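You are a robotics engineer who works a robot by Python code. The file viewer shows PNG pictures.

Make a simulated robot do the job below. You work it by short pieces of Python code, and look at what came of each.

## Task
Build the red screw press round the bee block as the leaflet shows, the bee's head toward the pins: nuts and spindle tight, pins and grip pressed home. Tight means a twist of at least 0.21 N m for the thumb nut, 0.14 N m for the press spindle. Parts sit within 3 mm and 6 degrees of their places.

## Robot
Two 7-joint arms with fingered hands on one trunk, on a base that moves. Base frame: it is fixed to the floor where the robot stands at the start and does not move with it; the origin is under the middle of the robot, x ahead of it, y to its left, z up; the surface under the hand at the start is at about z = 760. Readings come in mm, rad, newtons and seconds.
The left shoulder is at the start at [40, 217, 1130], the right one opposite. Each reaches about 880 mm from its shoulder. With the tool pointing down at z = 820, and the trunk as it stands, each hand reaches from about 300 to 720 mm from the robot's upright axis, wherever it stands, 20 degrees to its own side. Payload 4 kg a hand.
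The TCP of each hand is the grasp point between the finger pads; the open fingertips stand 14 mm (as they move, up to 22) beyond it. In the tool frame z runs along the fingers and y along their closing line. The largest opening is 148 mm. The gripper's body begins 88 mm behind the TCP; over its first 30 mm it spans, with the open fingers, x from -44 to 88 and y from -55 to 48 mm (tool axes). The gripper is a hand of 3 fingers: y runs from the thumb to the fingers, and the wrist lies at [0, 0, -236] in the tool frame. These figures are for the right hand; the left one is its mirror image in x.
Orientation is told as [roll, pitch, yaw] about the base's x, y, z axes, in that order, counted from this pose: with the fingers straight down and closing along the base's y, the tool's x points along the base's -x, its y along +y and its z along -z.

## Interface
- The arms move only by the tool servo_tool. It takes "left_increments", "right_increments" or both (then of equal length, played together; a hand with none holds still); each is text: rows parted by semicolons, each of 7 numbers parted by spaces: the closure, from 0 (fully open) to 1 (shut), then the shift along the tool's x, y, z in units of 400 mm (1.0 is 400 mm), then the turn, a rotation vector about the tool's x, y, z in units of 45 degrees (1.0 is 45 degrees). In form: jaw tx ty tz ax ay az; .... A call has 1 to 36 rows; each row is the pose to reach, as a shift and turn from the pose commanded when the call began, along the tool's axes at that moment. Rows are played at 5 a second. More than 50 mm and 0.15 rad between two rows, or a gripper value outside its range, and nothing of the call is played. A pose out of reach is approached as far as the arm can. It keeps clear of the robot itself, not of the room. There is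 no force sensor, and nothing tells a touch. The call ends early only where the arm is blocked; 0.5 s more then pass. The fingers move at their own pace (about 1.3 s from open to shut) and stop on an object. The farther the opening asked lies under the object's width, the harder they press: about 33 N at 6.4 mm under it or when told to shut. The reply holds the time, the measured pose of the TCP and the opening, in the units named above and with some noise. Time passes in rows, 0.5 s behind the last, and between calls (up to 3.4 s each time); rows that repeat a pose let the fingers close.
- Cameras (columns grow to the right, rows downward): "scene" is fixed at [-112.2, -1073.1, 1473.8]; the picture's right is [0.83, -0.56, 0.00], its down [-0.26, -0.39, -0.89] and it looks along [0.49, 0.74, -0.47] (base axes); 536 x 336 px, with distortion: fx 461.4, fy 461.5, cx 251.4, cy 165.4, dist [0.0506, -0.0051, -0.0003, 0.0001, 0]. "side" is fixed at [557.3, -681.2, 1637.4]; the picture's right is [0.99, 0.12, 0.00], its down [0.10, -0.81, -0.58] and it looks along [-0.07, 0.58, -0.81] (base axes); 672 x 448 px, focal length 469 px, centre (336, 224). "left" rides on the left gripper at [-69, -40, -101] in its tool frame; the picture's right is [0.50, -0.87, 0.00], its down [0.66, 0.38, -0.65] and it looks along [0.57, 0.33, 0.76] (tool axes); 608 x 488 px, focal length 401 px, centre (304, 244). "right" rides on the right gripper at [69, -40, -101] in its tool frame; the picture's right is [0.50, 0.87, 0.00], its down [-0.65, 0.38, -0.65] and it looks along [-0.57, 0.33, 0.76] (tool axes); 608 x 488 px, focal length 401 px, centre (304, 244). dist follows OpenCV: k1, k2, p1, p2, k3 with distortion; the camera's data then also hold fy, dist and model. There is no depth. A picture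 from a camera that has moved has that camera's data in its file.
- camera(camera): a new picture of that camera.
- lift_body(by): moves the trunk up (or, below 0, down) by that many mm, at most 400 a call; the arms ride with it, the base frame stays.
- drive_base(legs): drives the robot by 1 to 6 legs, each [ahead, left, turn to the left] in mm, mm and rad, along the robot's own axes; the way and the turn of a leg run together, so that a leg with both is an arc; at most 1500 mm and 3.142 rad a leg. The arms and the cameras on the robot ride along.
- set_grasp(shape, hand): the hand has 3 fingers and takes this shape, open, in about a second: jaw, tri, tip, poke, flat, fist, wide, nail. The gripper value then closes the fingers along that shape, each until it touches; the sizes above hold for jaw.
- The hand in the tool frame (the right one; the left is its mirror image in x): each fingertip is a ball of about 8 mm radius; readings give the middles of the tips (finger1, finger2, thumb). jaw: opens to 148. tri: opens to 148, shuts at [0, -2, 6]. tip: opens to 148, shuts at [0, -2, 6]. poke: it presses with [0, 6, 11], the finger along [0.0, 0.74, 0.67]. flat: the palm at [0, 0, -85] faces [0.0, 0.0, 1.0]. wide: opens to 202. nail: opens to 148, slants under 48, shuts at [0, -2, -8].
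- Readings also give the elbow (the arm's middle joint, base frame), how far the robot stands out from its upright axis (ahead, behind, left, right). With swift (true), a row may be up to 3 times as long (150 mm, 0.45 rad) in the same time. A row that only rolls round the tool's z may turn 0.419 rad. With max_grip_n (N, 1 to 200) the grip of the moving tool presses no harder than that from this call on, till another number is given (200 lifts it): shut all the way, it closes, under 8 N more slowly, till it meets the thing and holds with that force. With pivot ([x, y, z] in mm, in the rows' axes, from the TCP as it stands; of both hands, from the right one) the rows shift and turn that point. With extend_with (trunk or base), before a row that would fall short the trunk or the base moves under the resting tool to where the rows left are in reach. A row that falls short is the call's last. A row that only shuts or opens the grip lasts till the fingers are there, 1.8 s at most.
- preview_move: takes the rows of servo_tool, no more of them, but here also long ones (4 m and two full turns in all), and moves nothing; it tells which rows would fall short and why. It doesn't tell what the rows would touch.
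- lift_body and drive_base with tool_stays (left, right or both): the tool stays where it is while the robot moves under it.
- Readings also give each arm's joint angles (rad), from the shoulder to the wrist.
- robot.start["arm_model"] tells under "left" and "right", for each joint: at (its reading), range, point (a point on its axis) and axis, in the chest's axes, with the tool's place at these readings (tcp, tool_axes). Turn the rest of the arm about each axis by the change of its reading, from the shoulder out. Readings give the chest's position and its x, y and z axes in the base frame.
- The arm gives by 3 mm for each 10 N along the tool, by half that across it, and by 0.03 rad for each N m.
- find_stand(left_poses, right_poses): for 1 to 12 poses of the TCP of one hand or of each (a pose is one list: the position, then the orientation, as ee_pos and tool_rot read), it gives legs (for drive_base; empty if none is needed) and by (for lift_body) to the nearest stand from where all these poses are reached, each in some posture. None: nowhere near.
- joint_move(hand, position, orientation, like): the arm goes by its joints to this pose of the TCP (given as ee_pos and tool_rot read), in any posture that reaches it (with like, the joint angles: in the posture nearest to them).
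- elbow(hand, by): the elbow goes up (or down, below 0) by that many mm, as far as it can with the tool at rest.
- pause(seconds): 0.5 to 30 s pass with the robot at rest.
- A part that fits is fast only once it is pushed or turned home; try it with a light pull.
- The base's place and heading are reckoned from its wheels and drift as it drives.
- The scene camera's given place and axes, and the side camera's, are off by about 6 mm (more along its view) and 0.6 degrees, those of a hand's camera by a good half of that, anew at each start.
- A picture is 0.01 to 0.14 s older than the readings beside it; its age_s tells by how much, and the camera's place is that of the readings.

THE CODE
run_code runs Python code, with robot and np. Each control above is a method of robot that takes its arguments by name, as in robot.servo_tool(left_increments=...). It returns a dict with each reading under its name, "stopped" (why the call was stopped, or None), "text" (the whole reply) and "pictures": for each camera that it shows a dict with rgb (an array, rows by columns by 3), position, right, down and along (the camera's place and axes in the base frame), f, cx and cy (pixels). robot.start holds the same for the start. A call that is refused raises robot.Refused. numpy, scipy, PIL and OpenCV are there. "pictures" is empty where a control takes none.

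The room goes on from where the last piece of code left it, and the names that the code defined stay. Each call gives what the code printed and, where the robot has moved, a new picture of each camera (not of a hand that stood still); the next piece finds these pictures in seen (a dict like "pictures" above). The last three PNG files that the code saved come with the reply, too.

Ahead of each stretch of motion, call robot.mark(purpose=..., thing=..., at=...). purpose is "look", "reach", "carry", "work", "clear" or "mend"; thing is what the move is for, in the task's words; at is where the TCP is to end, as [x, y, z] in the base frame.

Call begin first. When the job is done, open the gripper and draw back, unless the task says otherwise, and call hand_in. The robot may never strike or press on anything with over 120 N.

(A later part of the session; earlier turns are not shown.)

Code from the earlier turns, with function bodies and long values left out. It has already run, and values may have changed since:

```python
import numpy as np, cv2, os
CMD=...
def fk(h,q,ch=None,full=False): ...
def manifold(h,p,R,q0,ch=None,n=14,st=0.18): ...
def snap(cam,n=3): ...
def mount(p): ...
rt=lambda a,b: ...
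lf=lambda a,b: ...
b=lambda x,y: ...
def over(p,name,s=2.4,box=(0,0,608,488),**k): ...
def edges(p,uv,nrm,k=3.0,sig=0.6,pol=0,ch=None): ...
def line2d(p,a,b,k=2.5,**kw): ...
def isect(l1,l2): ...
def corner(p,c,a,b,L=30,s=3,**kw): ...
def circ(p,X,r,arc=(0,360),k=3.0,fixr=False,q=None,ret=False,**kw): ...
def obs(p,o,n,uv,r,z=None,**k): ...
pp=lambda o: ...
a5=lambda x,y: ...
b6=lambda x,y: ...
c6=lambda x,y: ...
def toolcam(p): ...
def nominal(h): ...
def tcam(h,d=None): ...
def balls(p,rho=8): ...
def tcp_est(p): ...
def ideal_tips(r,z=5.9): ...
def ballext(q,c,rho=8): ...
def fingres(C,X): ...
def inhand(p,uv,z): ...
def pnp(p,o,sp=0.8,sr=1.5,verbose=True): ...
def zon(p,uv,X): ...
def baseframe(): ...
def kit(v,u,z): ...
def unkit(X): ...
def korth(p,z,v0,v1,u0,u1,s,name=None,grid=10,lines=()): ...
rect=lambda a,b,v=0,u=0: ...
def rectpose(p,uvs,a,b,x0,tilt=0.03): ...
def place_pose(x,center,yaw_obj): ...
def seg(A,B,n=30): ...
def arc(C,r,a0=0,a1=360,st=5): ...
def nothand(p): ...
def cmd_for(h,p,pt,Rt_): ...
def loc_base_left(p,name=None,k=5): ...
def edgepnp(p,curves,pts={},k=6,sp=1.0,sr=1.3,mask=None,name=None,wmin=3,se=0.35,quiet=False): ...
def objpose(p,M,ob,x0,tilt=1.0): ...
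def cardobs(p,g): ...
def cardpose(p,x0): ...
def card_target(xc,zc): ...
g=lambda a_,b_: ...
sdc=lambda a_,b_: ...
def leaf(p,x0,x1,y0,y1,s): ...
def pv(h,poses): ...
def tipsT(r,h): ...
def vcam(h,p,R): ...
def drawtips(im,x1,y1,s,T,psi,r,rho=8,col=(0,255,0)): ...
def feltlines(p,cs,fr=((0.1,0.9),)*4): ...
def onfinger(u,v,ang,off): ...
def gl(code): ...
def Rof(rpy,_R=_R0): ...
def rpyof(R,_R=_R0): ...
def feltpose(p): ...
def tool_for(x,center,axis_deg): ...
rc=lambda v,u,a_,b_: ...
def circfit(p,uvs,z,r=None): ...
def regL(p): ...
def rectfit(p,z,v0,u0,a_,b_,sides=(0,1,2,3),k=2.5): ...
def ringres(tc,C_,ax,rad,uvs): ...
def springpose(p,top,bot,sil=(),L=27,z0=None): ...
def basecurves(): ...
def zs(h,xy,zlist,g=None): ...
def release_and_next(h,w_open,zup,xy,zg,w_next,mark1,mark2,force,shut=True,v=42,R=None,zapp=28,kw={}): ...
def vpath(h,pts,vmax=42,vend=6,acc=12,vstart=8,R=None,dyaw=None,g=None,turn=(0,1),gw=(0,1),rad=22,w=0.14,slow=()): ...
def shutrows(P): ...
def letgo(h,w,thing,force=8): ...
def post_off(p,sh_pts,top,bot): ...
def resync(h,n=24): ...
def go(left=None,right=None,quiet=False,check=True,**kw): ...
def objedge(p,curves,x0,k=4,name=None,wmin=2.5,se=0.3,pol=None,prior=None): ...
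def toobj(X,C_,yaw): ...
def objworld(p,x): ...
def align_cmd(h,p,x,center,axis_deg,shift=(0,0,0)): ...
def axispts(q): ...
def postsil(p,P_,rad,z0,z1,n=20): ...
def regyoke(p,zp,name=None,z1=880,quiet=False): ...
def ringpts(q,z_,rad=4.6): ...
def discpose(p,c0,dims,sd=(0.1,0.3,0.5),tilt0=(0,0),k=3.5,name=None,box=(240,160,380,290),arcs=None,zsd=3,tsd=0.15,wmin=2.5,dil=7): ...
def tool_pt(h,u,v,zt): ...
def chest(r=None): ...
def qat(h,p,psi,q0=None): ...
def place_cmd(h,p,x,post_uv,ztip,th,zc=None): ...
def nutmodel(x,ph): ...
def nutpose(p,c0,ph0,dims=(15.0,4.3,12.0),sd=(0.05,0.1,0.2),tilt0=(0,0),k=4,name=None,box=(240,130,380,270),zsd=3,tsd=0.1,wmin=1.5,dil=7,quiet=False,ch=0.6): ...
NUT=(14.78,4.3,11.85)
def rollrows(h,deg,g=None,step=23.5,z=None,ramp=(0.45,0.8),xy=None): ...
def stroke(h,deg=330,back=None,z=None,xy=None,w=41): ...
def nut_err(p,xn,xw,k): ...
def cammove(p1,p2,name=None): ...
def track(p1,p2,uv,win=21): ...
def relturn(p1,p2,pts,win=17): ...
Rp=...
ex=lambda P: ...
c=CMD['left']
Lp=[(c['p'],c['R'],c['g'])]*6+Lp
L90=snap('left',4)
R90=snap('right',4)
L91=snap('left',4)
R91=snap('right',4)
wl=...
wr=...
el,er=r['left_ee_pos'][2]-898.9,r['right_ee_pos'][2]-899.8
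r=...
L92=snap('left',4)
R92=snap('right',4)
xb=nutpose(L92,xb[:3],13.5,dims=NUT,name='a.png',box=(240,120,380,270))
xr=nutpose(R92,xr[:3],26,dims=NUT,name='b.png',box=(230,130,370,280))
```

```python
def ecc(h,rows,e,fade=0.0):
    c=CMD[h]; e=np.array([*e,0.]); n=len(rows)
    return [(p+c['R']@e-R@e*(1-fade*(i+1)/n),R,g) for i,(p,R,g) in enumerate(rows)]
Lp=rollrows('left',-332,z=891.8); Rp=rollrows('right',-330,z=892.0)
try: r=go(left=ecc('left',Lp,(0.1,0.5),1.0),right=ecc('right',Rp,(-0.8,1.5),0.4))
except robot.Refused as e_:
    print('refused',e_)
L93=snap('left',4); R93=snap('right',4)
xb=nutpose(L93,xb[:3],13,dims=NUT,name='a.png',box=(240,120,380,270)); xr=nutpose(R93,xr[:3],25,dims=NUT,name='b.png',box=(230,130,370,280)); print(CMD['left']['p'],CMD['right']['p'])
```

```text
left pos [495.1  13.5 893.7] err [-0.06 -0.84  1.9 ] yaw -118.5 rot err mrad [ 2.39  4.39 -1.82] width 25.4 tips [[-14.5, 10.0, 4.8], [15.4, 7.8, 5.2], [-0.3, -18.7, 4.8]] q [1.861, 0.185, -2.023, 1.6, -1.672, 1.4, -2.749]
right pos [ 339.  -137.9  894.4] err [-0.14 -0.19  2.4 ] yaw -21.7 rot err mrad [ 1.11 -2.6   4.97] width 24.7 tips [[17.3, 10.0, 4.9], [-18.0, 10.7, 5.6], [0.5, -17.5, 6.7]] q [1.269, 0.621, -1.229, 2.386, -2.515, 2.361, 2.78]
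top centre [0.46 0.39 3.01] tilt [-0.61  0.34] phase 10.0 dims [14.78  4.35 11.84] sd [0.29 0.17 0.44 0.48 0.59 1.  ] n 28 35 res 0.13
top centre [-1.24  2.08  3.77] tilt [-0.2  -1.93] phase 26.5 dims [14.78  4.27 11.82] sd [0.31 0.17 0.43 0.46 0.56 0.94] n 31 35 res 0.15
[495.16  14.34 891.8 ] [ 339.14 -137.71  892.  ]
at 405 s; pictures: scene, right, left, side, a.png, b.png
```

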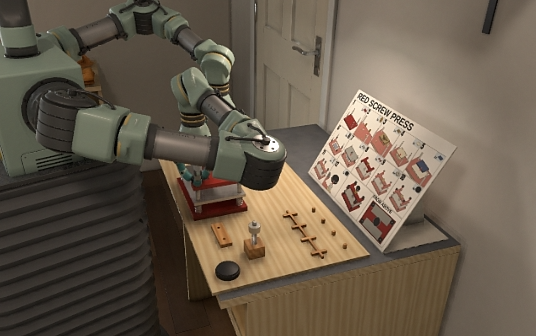

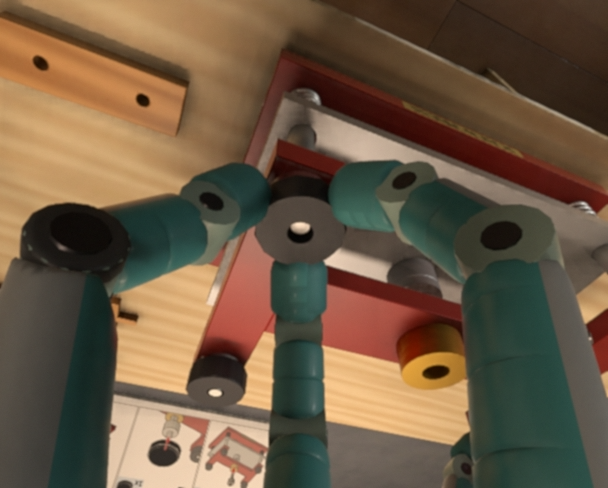

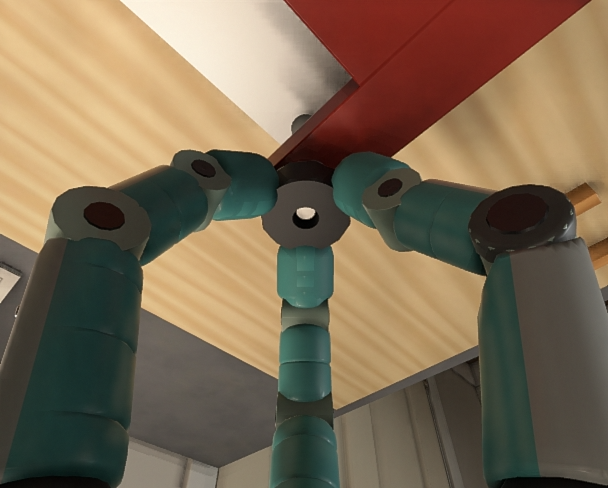

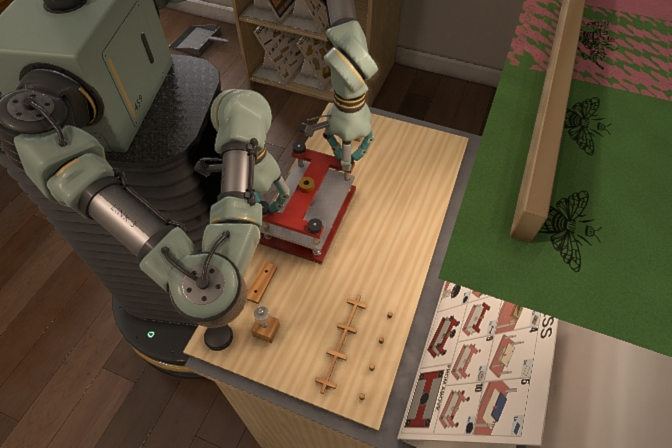

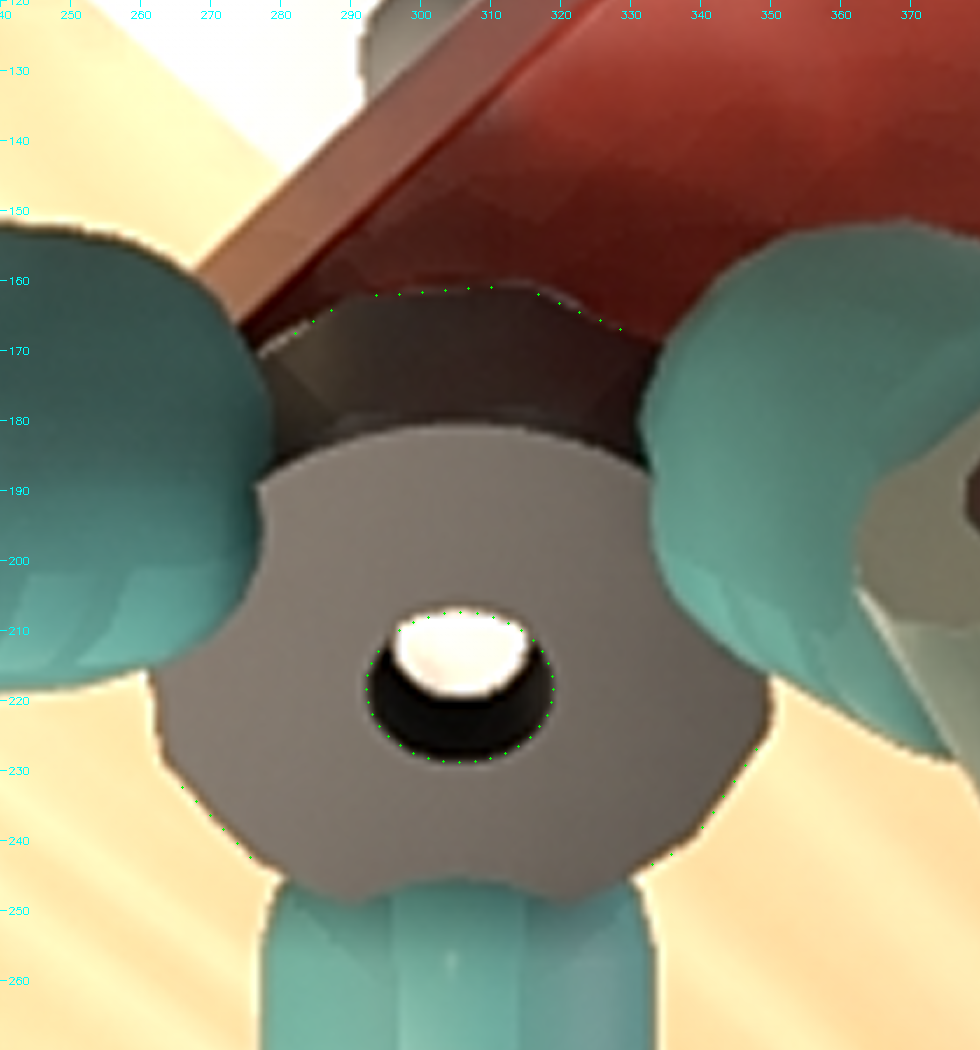

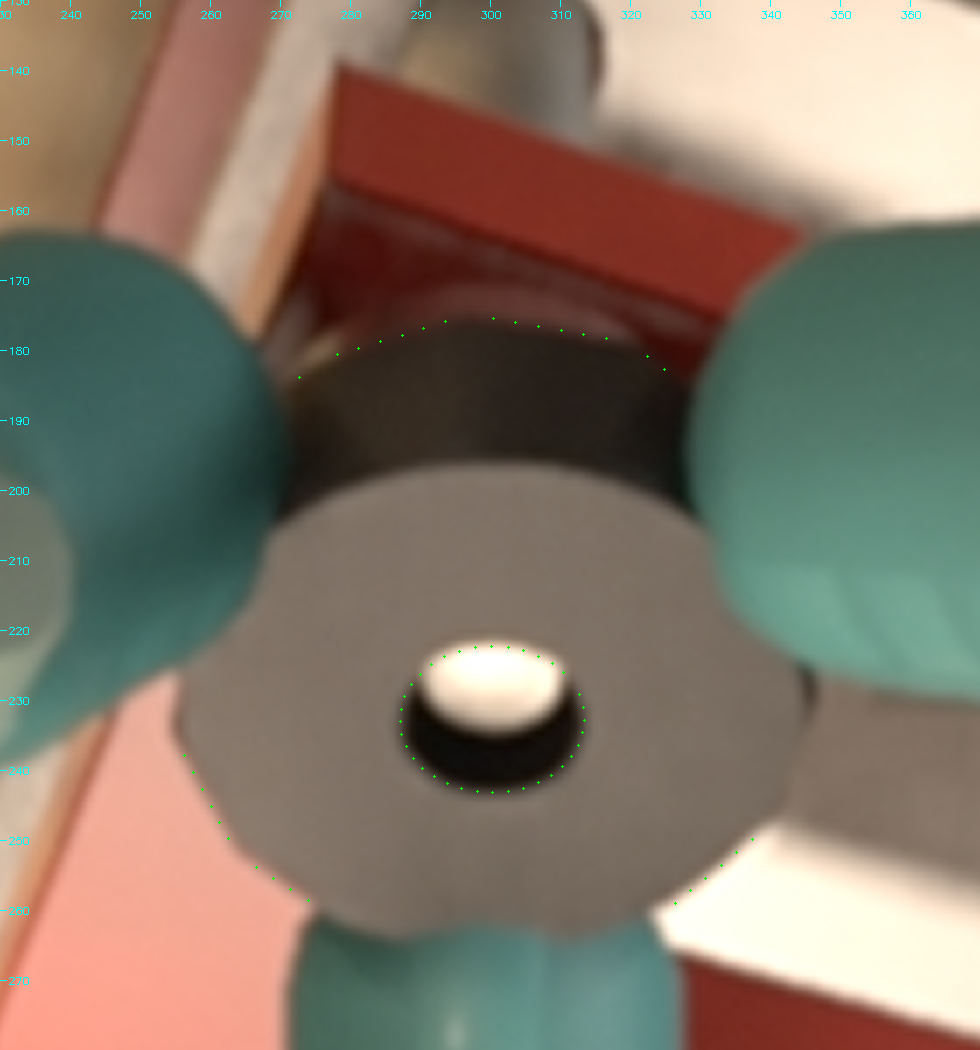

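```python
AX={'left':np.array([495.1,14.3]),'right':np.array([340.4,-137.2])}; AXT={'left':np.array([0.1,0.1]),'right':np.array([0.0,1.0])}
def wind(back,z):
    rows={}
    for h in back:
        A,B,C,D=stroke(h,z=z[h],xy=AX[h],back=back[h]); rows[h]=A+B
    r=go(**rows); X={}
    for h in back:
        p=snap(h,4); X[h]=nutpose(p,[*AXT[h],0.8],15,dims=NUT,sd=(0.05,0.03,0.2),tsd=0.01,zsd=0.8,name='%s.png'%h[0],box=(240,130,380,270) if h=='left' else (230,140,370,280)); X[h+'_pic']=p
        print(h,'off axis',(CMD[h]['R']@np.r_[X[h][:2]-AXT[h],0])[:2])
    return X
def turn(deg,z,force=12,step=23.5,ramp=(0.45,0.8)):
    go(**{h:[(CMD[h]['p'],CMD[h]['R'],1.0)] for h in deg},max_grip_n=force,quiet=True)
    r=go(**{h:rollrows(h,-deg[h],z=z[h],step=step,ramp=ramp) for h in deg}); X={}
    for h in deg:
        p=snap(h,4); X[h]=nutpose(p,[*AXT[h],0.8],13,dims=NUT,sd=(0.05,0.03,0.2),tsd=0.01,zsd=0.8,name='%s.png'%h[0],box=(240,130,380,270) if h=='left' else (230,140,370,280)); X[h+'_pic']=p
    return X
X=wind({'left':333,'right':319},{'left':891.2,'right':891.3})
```

```text
left pos [495.1  14.1 891.4] err [ 0.  -0.2  0.2] yaw -145.6 rot err mrad [-1.7   2.47 -2.58] width 41.3 tips [[-24.4, 15.2, 6.3], [23.7, 14.1, 6.0], [-0.4, -29.7, 6.2]] q [1.611, 0.253, -1.662, 1.606, -2.094, 1.792, 2.962]
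right pos [ 340.1 -137.1  891.3] err [-0.3  0.1  0. ] yaw -62.9 rot err mrad [ 2.69 -0.87  1.56] width 41.5 tips [[23.9, 13.1, 6.6], [-24.5, 14.3, 4.6], [0.2, -27.1, 5.4]] q [1.927, 0.579, -2.054, 2.379, -1.957, 1.375, -2.278]
top centre [-0.69 -0.07  0.24] tilt [-0.03  0.1 ] phase 13.4 dims [14.78  4.33 11.8 ] sd [0.23 0.13 0.34 0.29 0.3  0.78] n 52 34 res 0.18
left off axis [-0.75 -0.31]
top centre [0.36 0.16 0.64] tilt [-0.82 -0.64] phase 15.4 dims [14.8   4.29 11.75] sd [0.24 0.14 0.33 0.31 0.3  0.76] n 55 34 res 0.19
right off axis [-0.91 -0.06]
at 410 s; pictures: scene, right, left, side, l.png, r.png
```

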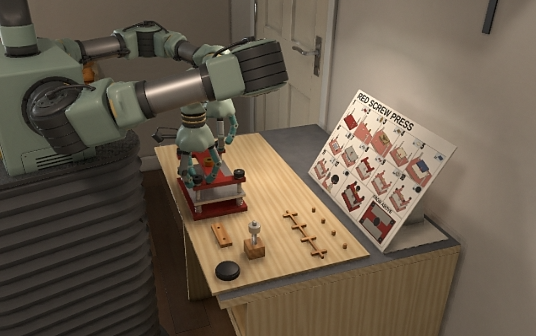

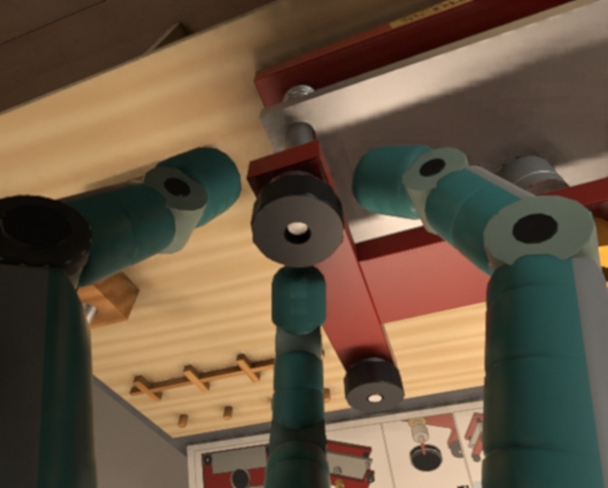

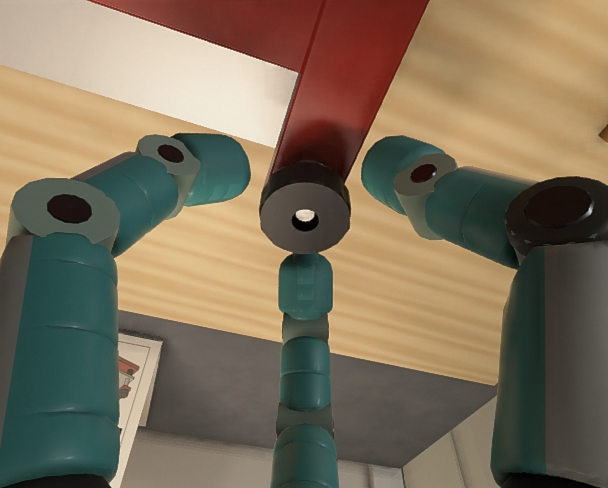

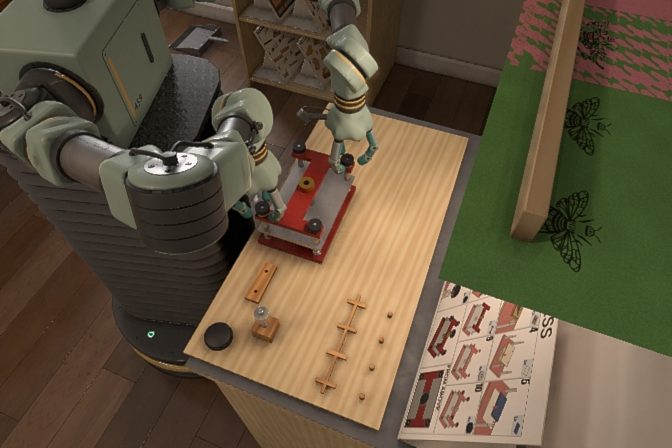

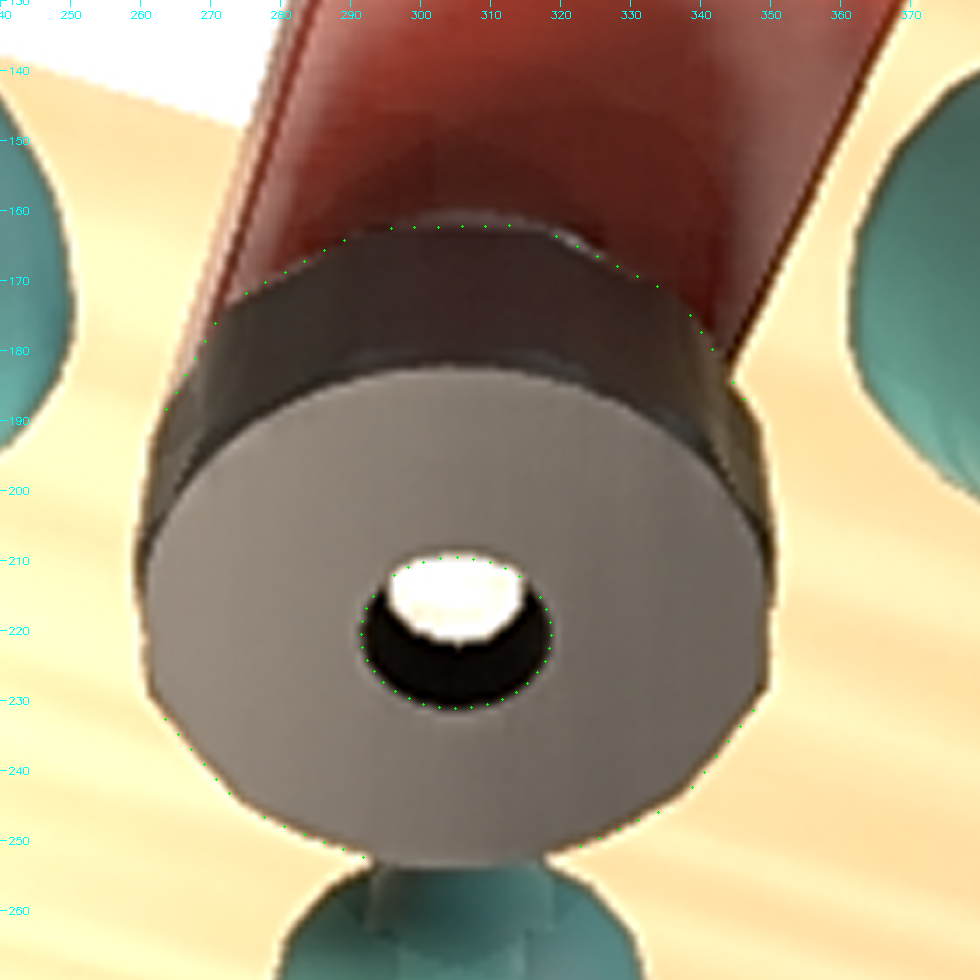

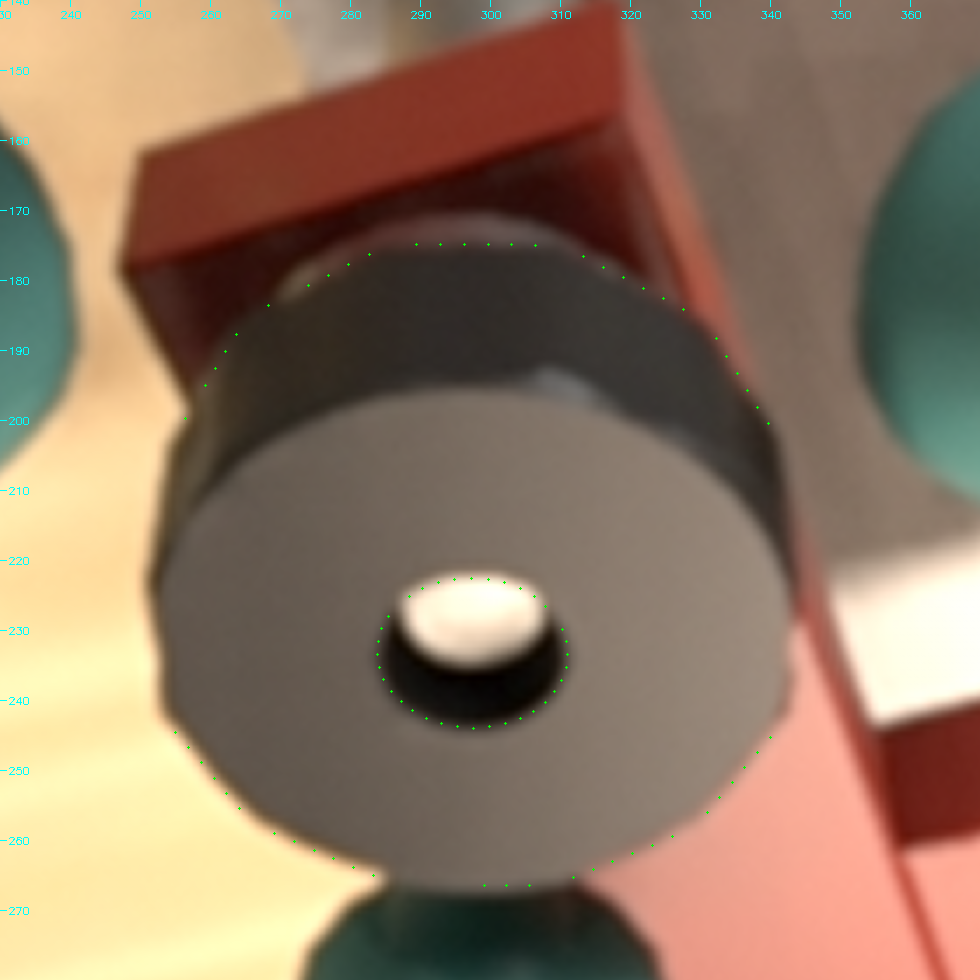

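```python
AX['left']+=[-0.4,-0.15]; AX['right']+=[-0.5,0]
X=turn({'left':332,'right':330},{'left':890.0,'right':890.1})
X=wind({'left':332,'right':332},{'left':890.3,'right':890.2})
ok=all(np.hypot(*(X[h][:2]-AXT[h]))<2.2 and -1.5<X[h][2]<2.5 for h in ('left','right'))
if ok: X=turn({'left':332,'right':332},{'left':889.1,'right':889.0})
```

```text
left pos [494.8  14.5 889.5] err [-0.3  0.2 -0.5] yaw -117.4 rot err mrad [4.08 3.52 0.73] width 24.0 tips [[-17.1, 10.6, 6.8], [17.2, 9.9, 5.5], [0.0, -19.2, 6.2]] q [1.855, 0.182, -2.03, 1.604, -1.676, 1.388, -2.717]
right pos [ 339.6 -139.6  888.6] err [-0.8 -2.4 -1.5] yaw -33.2 rot err mrad [ 2.73  4.19 -4.04] width 24.2 tips [[16.9, 10.5, 6.1], [-16.9, 10.9, 6.5], [0.0, -18.2, 5.4]] q [1.232, 0.616, -1.203, 2.379, -2.56, 2.403, 2.937]
top centre [-0.15  0.46  0.26] tilt [-0.35  0.12] phase 11.5 dims [14.77  4.32 11.92] sd [0.25 0.14 0.36 0.37 0.43 0.97] n 28 32 res 0.13
top centre [-0.29  1.62  0.69] tilt [-0.09 -0.76] phase 12.5 dims [14.79  4.3  11.74] sd [0.26 0.15 0.36 0.39 0.4  0.99] n 28 32 res 0.21
left pos [496.1  15.3 891.3] err [1.4  1.15 1.  ] yaw -145.8 rot err mrad [-0.61  4.43 -5.59] width 40.8 tips [[-24.5, 14.8, 5.6], [24.7, 13.5, 6.0], [0.1, -27.8, 5.8]] q [1.621, 0.255, -1.667, 1.609, -2.084, 1.792, 2.962]
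right pos [ 339.1 -137.4  890.7] err [-0.8 -0.2  0.5] yaw -60.8 rot err mrad [ 3.59 -0.29  2.65] width 40.2 tips [[24.9, 15.1, 5.7], [-24.6, 14.6, 5.2], [0.0, -27.5, 5.7]] q [1.944, 0.574, -2.066, 2.382, -1.943, 1.36, -2.307]
top centre [-0.58  1.03  1.07] tilt [-0.03 -0.02] phase 13.5 dims [14.76  4.32 11.8 ] sd [0.23 0.14 0.34 0.29 0.31 0.74] n 53 34 res 0.17
left off axis [-0.03 -1.15]
top centre [0.2  0.69 0.57] tilt [-0.38 -0.45] phase 14.1 dims [14.78  4.29 12.12] sd [0.24 0.14 0.33 0.3  0.31 0.85] n 51 33 res 0.26
right off axis [-0.36  0.02]
left pos [494.4  14.3 889.6] err [-0.3   0.15  0.5 ] yaw -117.6 rot err mrad [ 6.28  1.24 -3.26] width 24.2 tips [[-18.3, 10.3, 6.1], [17.0, 9.5, 6.0], [-0.1, -19.2, 5.1]] q [1.861, 0.185, -2.03, 1.613, -1.679, 1.386, -2.714]
right pos [ 340.3 -137.7  888.2] err [ 0.4 -0.5 -0.8] yaw -33.0 rot err mrad [ 1.93  1.13 -0.04] width 23.6 tips [[17.7, 9.0, 6.0], [-18.3, 9.5, 5.3], [-0.1, -18.8, 6.8]] q [1.243, 0.616, -1.216, 2.382, -2.55, 2.386, 2.953]
top centre [0.04 1.4  1.15] tilt [ 0.27 -0.99] phase 10.5 dims [14.77  4.29 12.06] sd [0.25 0.15 0.37 0.38 0.43 0.99] n 28 32 res 0.14
top centre [-0.59  1.18  1.19] tilt [0.39 0.14] phase 12.3 dims [14.8   4.26 11.8 ] sd [0.27 0.15 0.37 0.38 0.41 1.08] n 26 30 res 0.12
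at 426 s; pictures: scene, right, left, side, l.png, r.png
```

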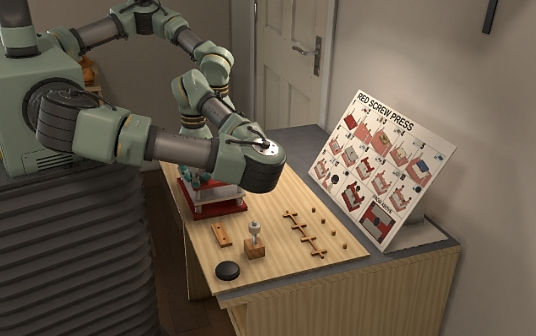

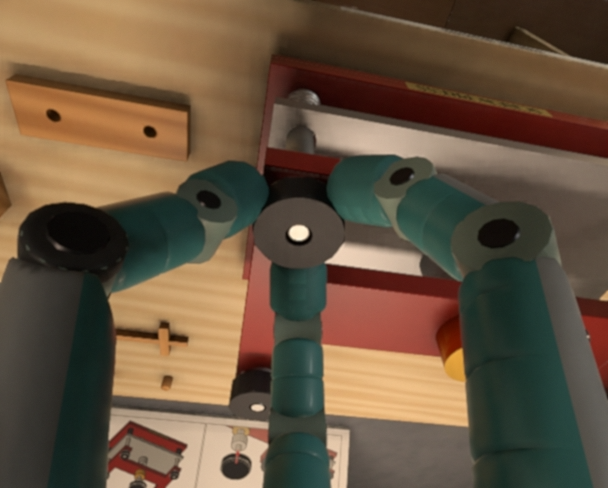

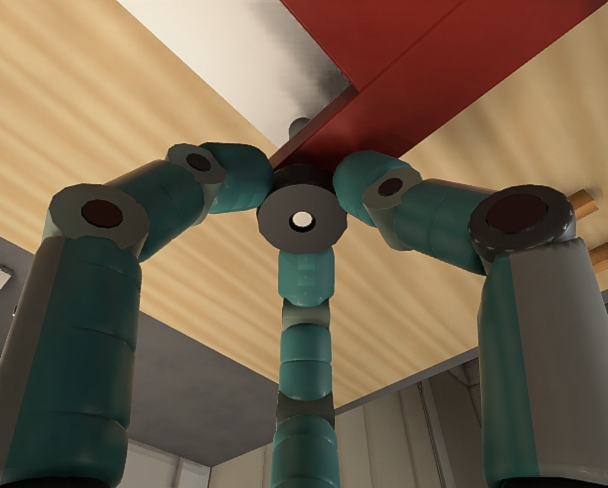

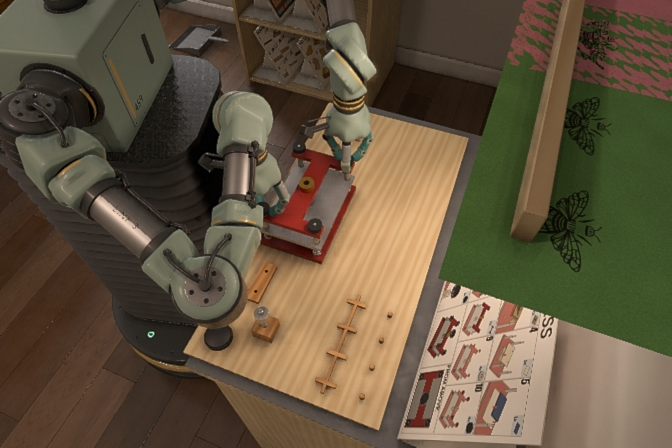

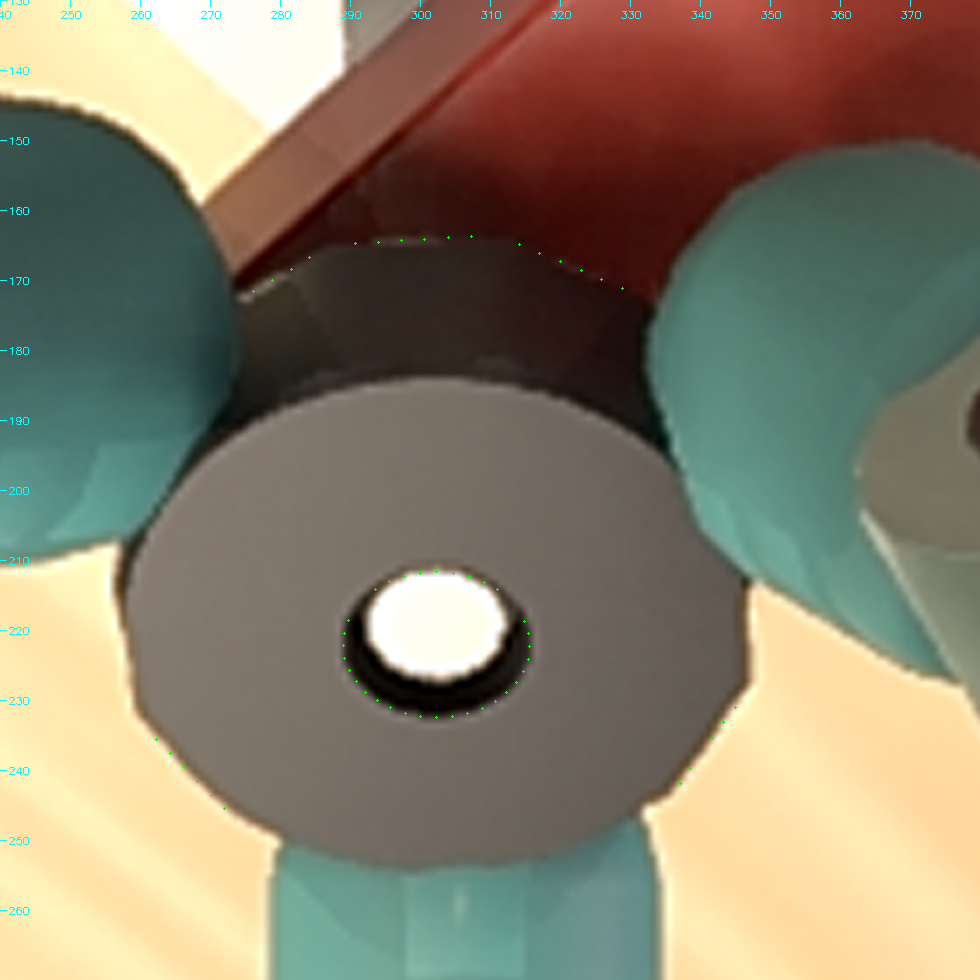

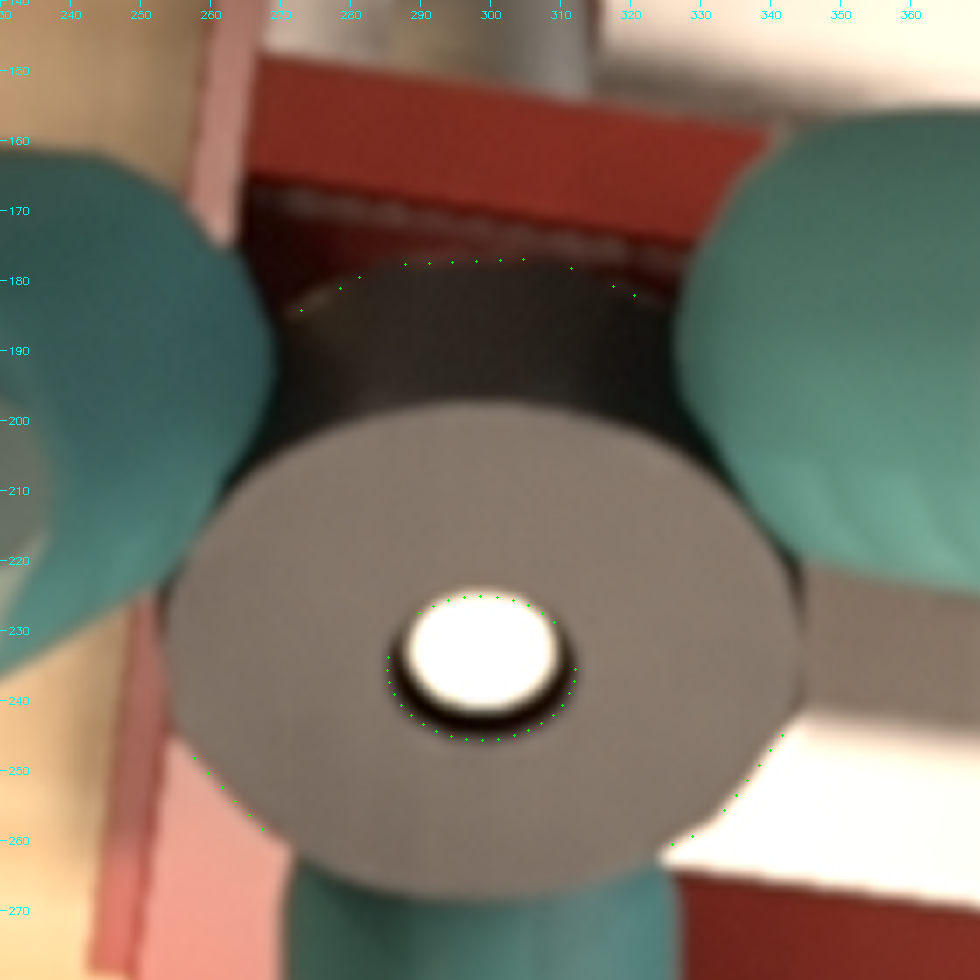

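```python
import inspect
robot.mark(purpose='work',thing='thumb nuts',at=[494.7,14.0,888.3])
AX['left']=np.array([494.7,13.9])
Xw=wind({'left':332,'right':332},{'left':889.5,'right':889.4})
```

```text
left pos [494.6  13.6 889.6] err [-0.1 -0.3  0.1] yaw -145.9 rot err mrad [-2.25  3.3  -8.58] width 40.9 tips [[-24.0, 14.2, 6.3], [25.1, 14.8, 6.6], [-0.8, -28.8, 5.7]] q [1.618, 0.251, -1.674, 1.604, -2.079, 1.78, 2.96]
right pos [ 340.8 -137.3  888.7] err [ 0.9 -0.1 -0.7] yaw -60.8 rot err mrad [3.11 0.59 3.65] width 40.6 tips [[24.6, 14.1, 6.0], [-24.9, 13.4, 5.9], [-0.1, -29.0, 6.2]] q [1.937, 0.572, -2.07, 2.379, -1.95, 1.356, -2.304]
top centre [0.11 0.16 1.32] tilt [ 0.35 -0.64] phase 12.6 dims [14.77  4.28 12.  ] sd [0.23 0.14 0.34 0.3  0.31 0.75] n 52 32 res 0.16
left off axis [ 0.05 -0.04]
top centre [0.13 0.15 0.86] tilt [ 0.04 -0.01] phase 15.5 dims [14.81  4.25 12.13] sd [0.24 0.14 0.33 0.33 0.3  0.8 ] n 59 30 res 0.26
right off axis [-0.8 -0.3]
at 432 s; pictures: scene, right, left, side, l.png, r.png
```

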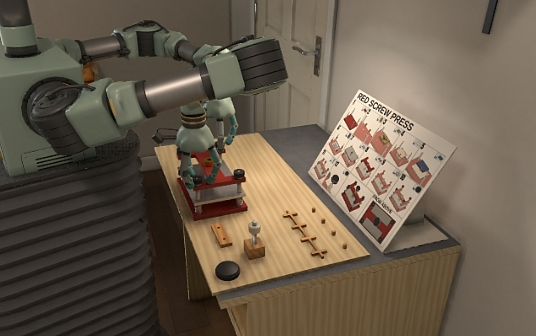

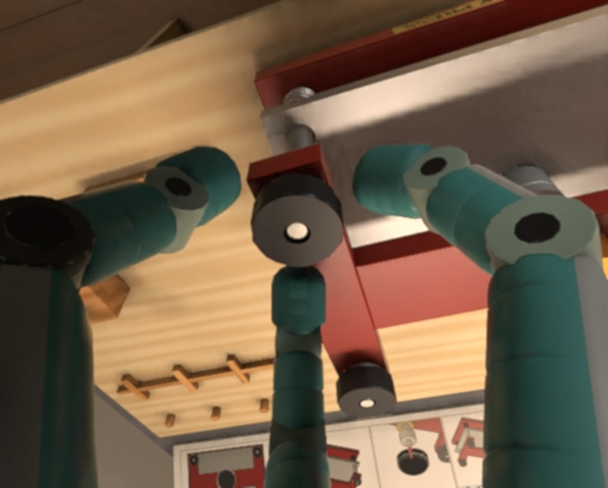

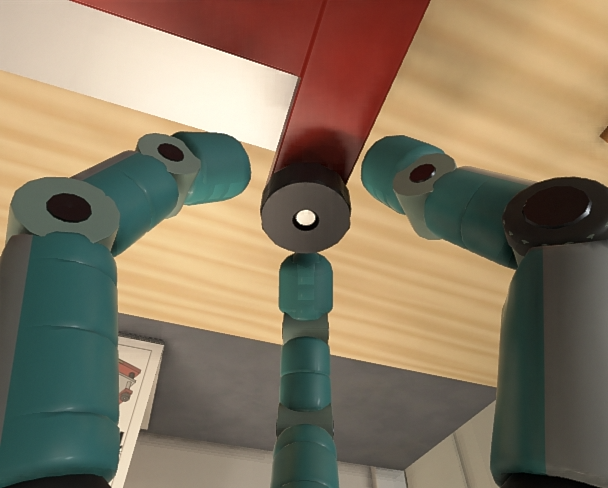

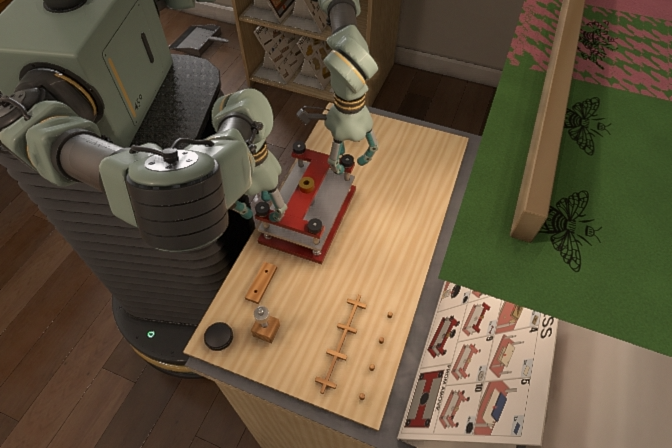

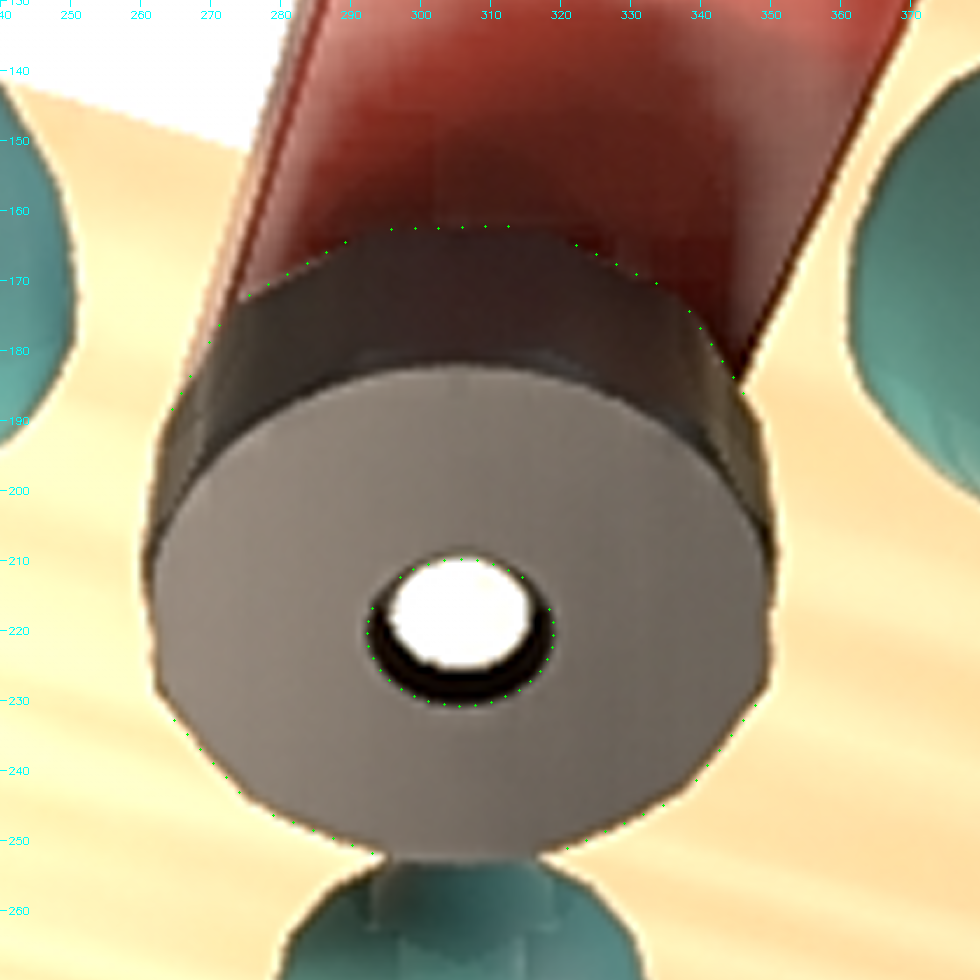

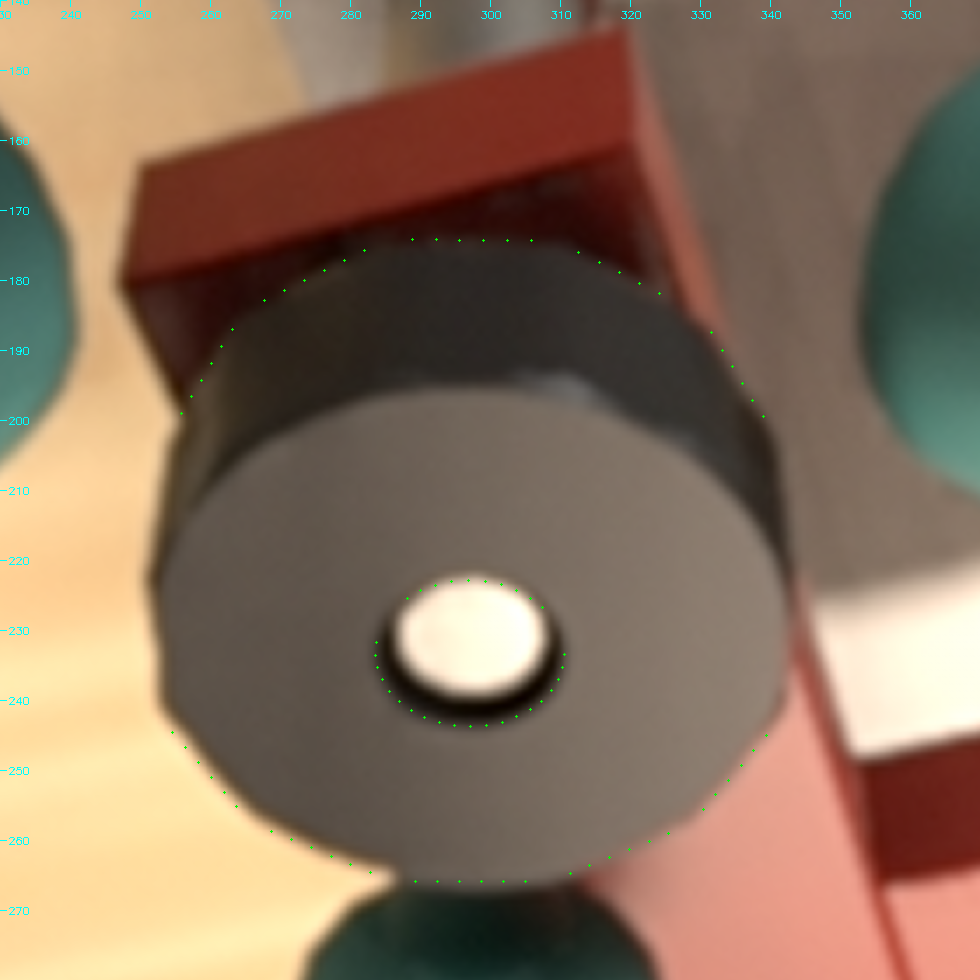

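```python
Xt=turn({'left':332,'right':332},{'left':888.4,'right':888.4})
```

```text
left pos [495.9  14.5 888.3] err [ 1.2  0.6 -0.1] yaw -118.0 rot err mrad [ 1.35  0.42 -9.27] width 26.2 tips [[-18.4, 9.5, 4.5], [17.5, 9.2, 4.7], [0.0, -20.0, 5.3]] q [1.859, 0.182, -2.033, 1.607, -1.676, 1.379, -2.717]
right pos [ 340.9 -136.5  888.1] err [ 1.   0.7 -0.3] yaw -33.3 rot err mrad [ 0.26  2.22 -5.04] width 23.8 tips [[16.7, 9.9, 5.0], [-18.4, 9.3, 6.7], [0.2, -18.5, 5.5]] q [1.244, 0.616, -1.222, 2.381, -2.546, 2.382, 2.962]
top centre [-0.47 -0.25  0.42] tilt [ 0.13 -0.47] phase 13.5 dims [14.77  4.32 12.03] sd [0.24 0.14 0.36 0.37 0.43 0.95] n 29 31 res 0.13
top centre [-0.07  0.75  0.67] tilt [-0.01 -0.05] phase 16.1 dims [14.79  4.29 11.78] sd [0.27 0.16 0.37 0.41 0.41 1.19] n 24 16 res 0.22
at 437 s; pictures: scene, right, left, side, l.png, r.png
```

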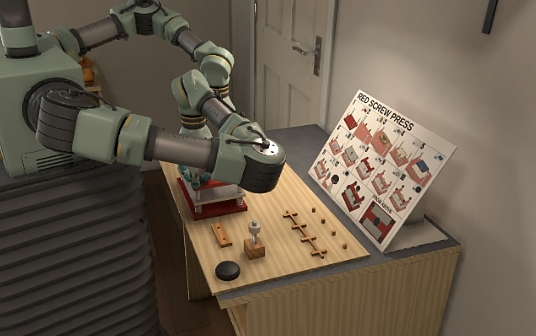

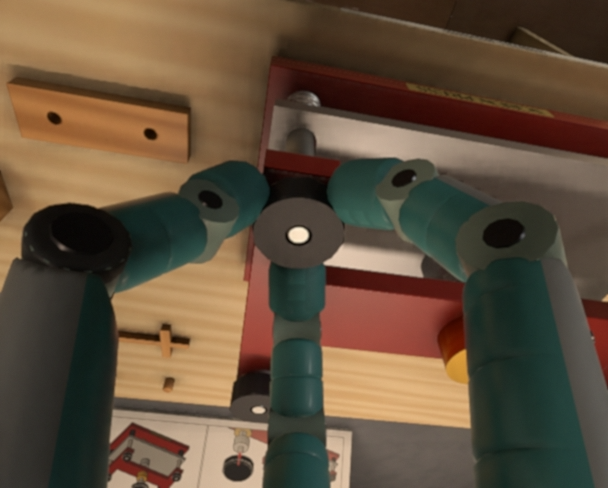

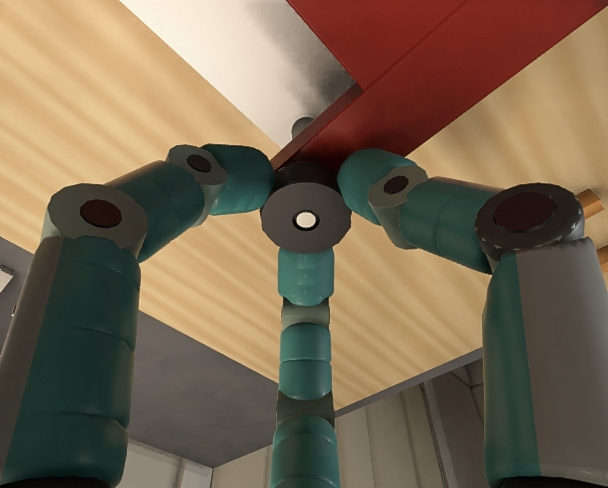

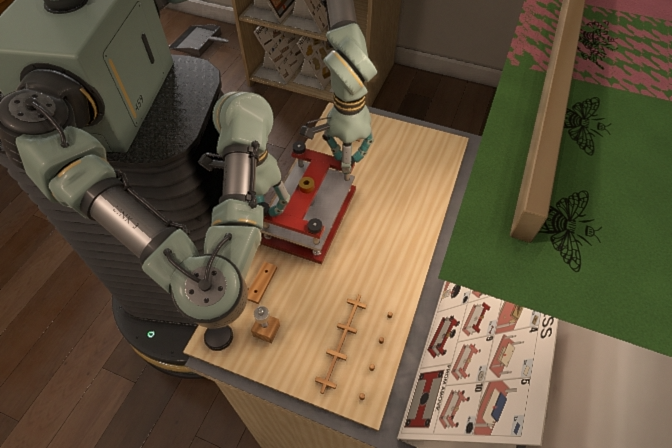

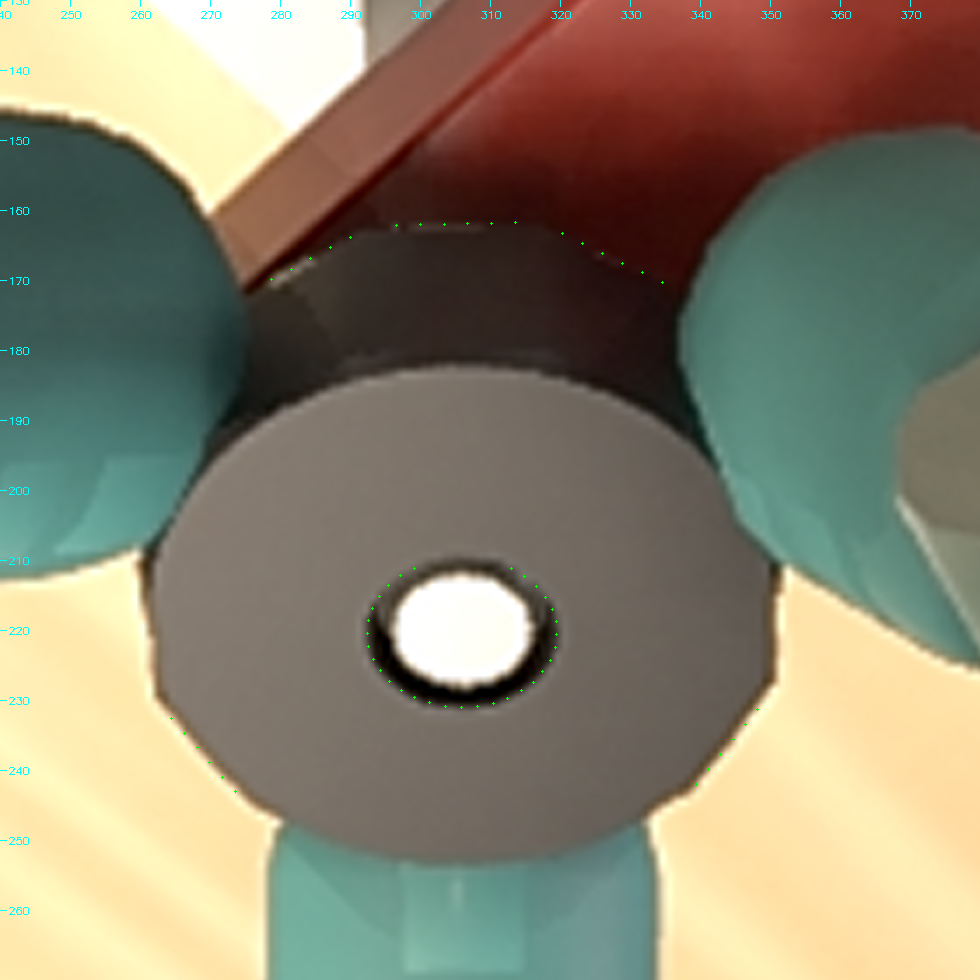

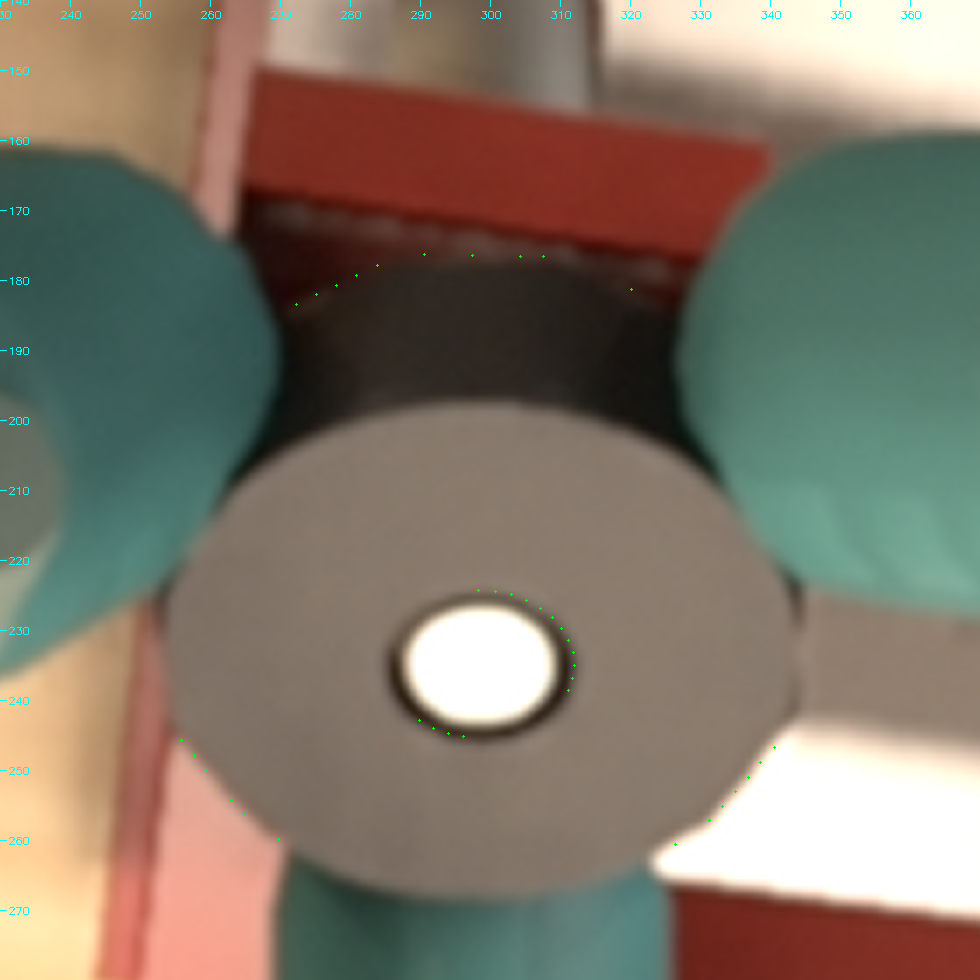

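```python
Xw=wind({'left':331.5,'right':299},{'left':888.6,'right':888.7})
```

```text
left pos [495.6  13.6 889.2] err [ 0.9 -0.3  0.6] yaw -146.1 rot err mrad [ 3.32  2.24 -2.86] width 41.2 tips [[-23.9, 14.6, 6.3], [25.6, 13.9, 5.4], [0.1, -27.0, 6.1]] q [1.634, 0.246, -1.698, 1.6, -2.056, 1.756, 2.969]
right pos [ 339.8 -137.3  888.9] err [-0.1 -0.1  0.2] yaw -94.0 rot err mrad [-0.93  1.07  0.61] width 41.7 tips [[24.5, 14.1, 6.4], [-24.4, 14.2, 5.9], [-0.4, -27.5, 6.7]] q [1.892, 0.59, -2.014, 2.379, -1.981, 1.426, -1.751]
top centre [-0.54 -0.62  1.22] tilt [ 0.04 -0.32] phase 14.5 dims [14.76  4.32 11.71] sd [0.23 0.13 0.34 0.31 0.34 0.71] n 52 27 res 0.13
left off axis [-0.93  0.23]
top centre [0.71 0.1  1.57] tilt [0.18 0.01] phase 14.5 dims [14.76  4.3  11.98] sd [0.26 0.15 0.35 0.37 0.39 0.79] n 53 12 res 0.22
right off axis [-0.84  0.77]
at 442 s; pictures: scene, right, left, side, l.png, r.png
```

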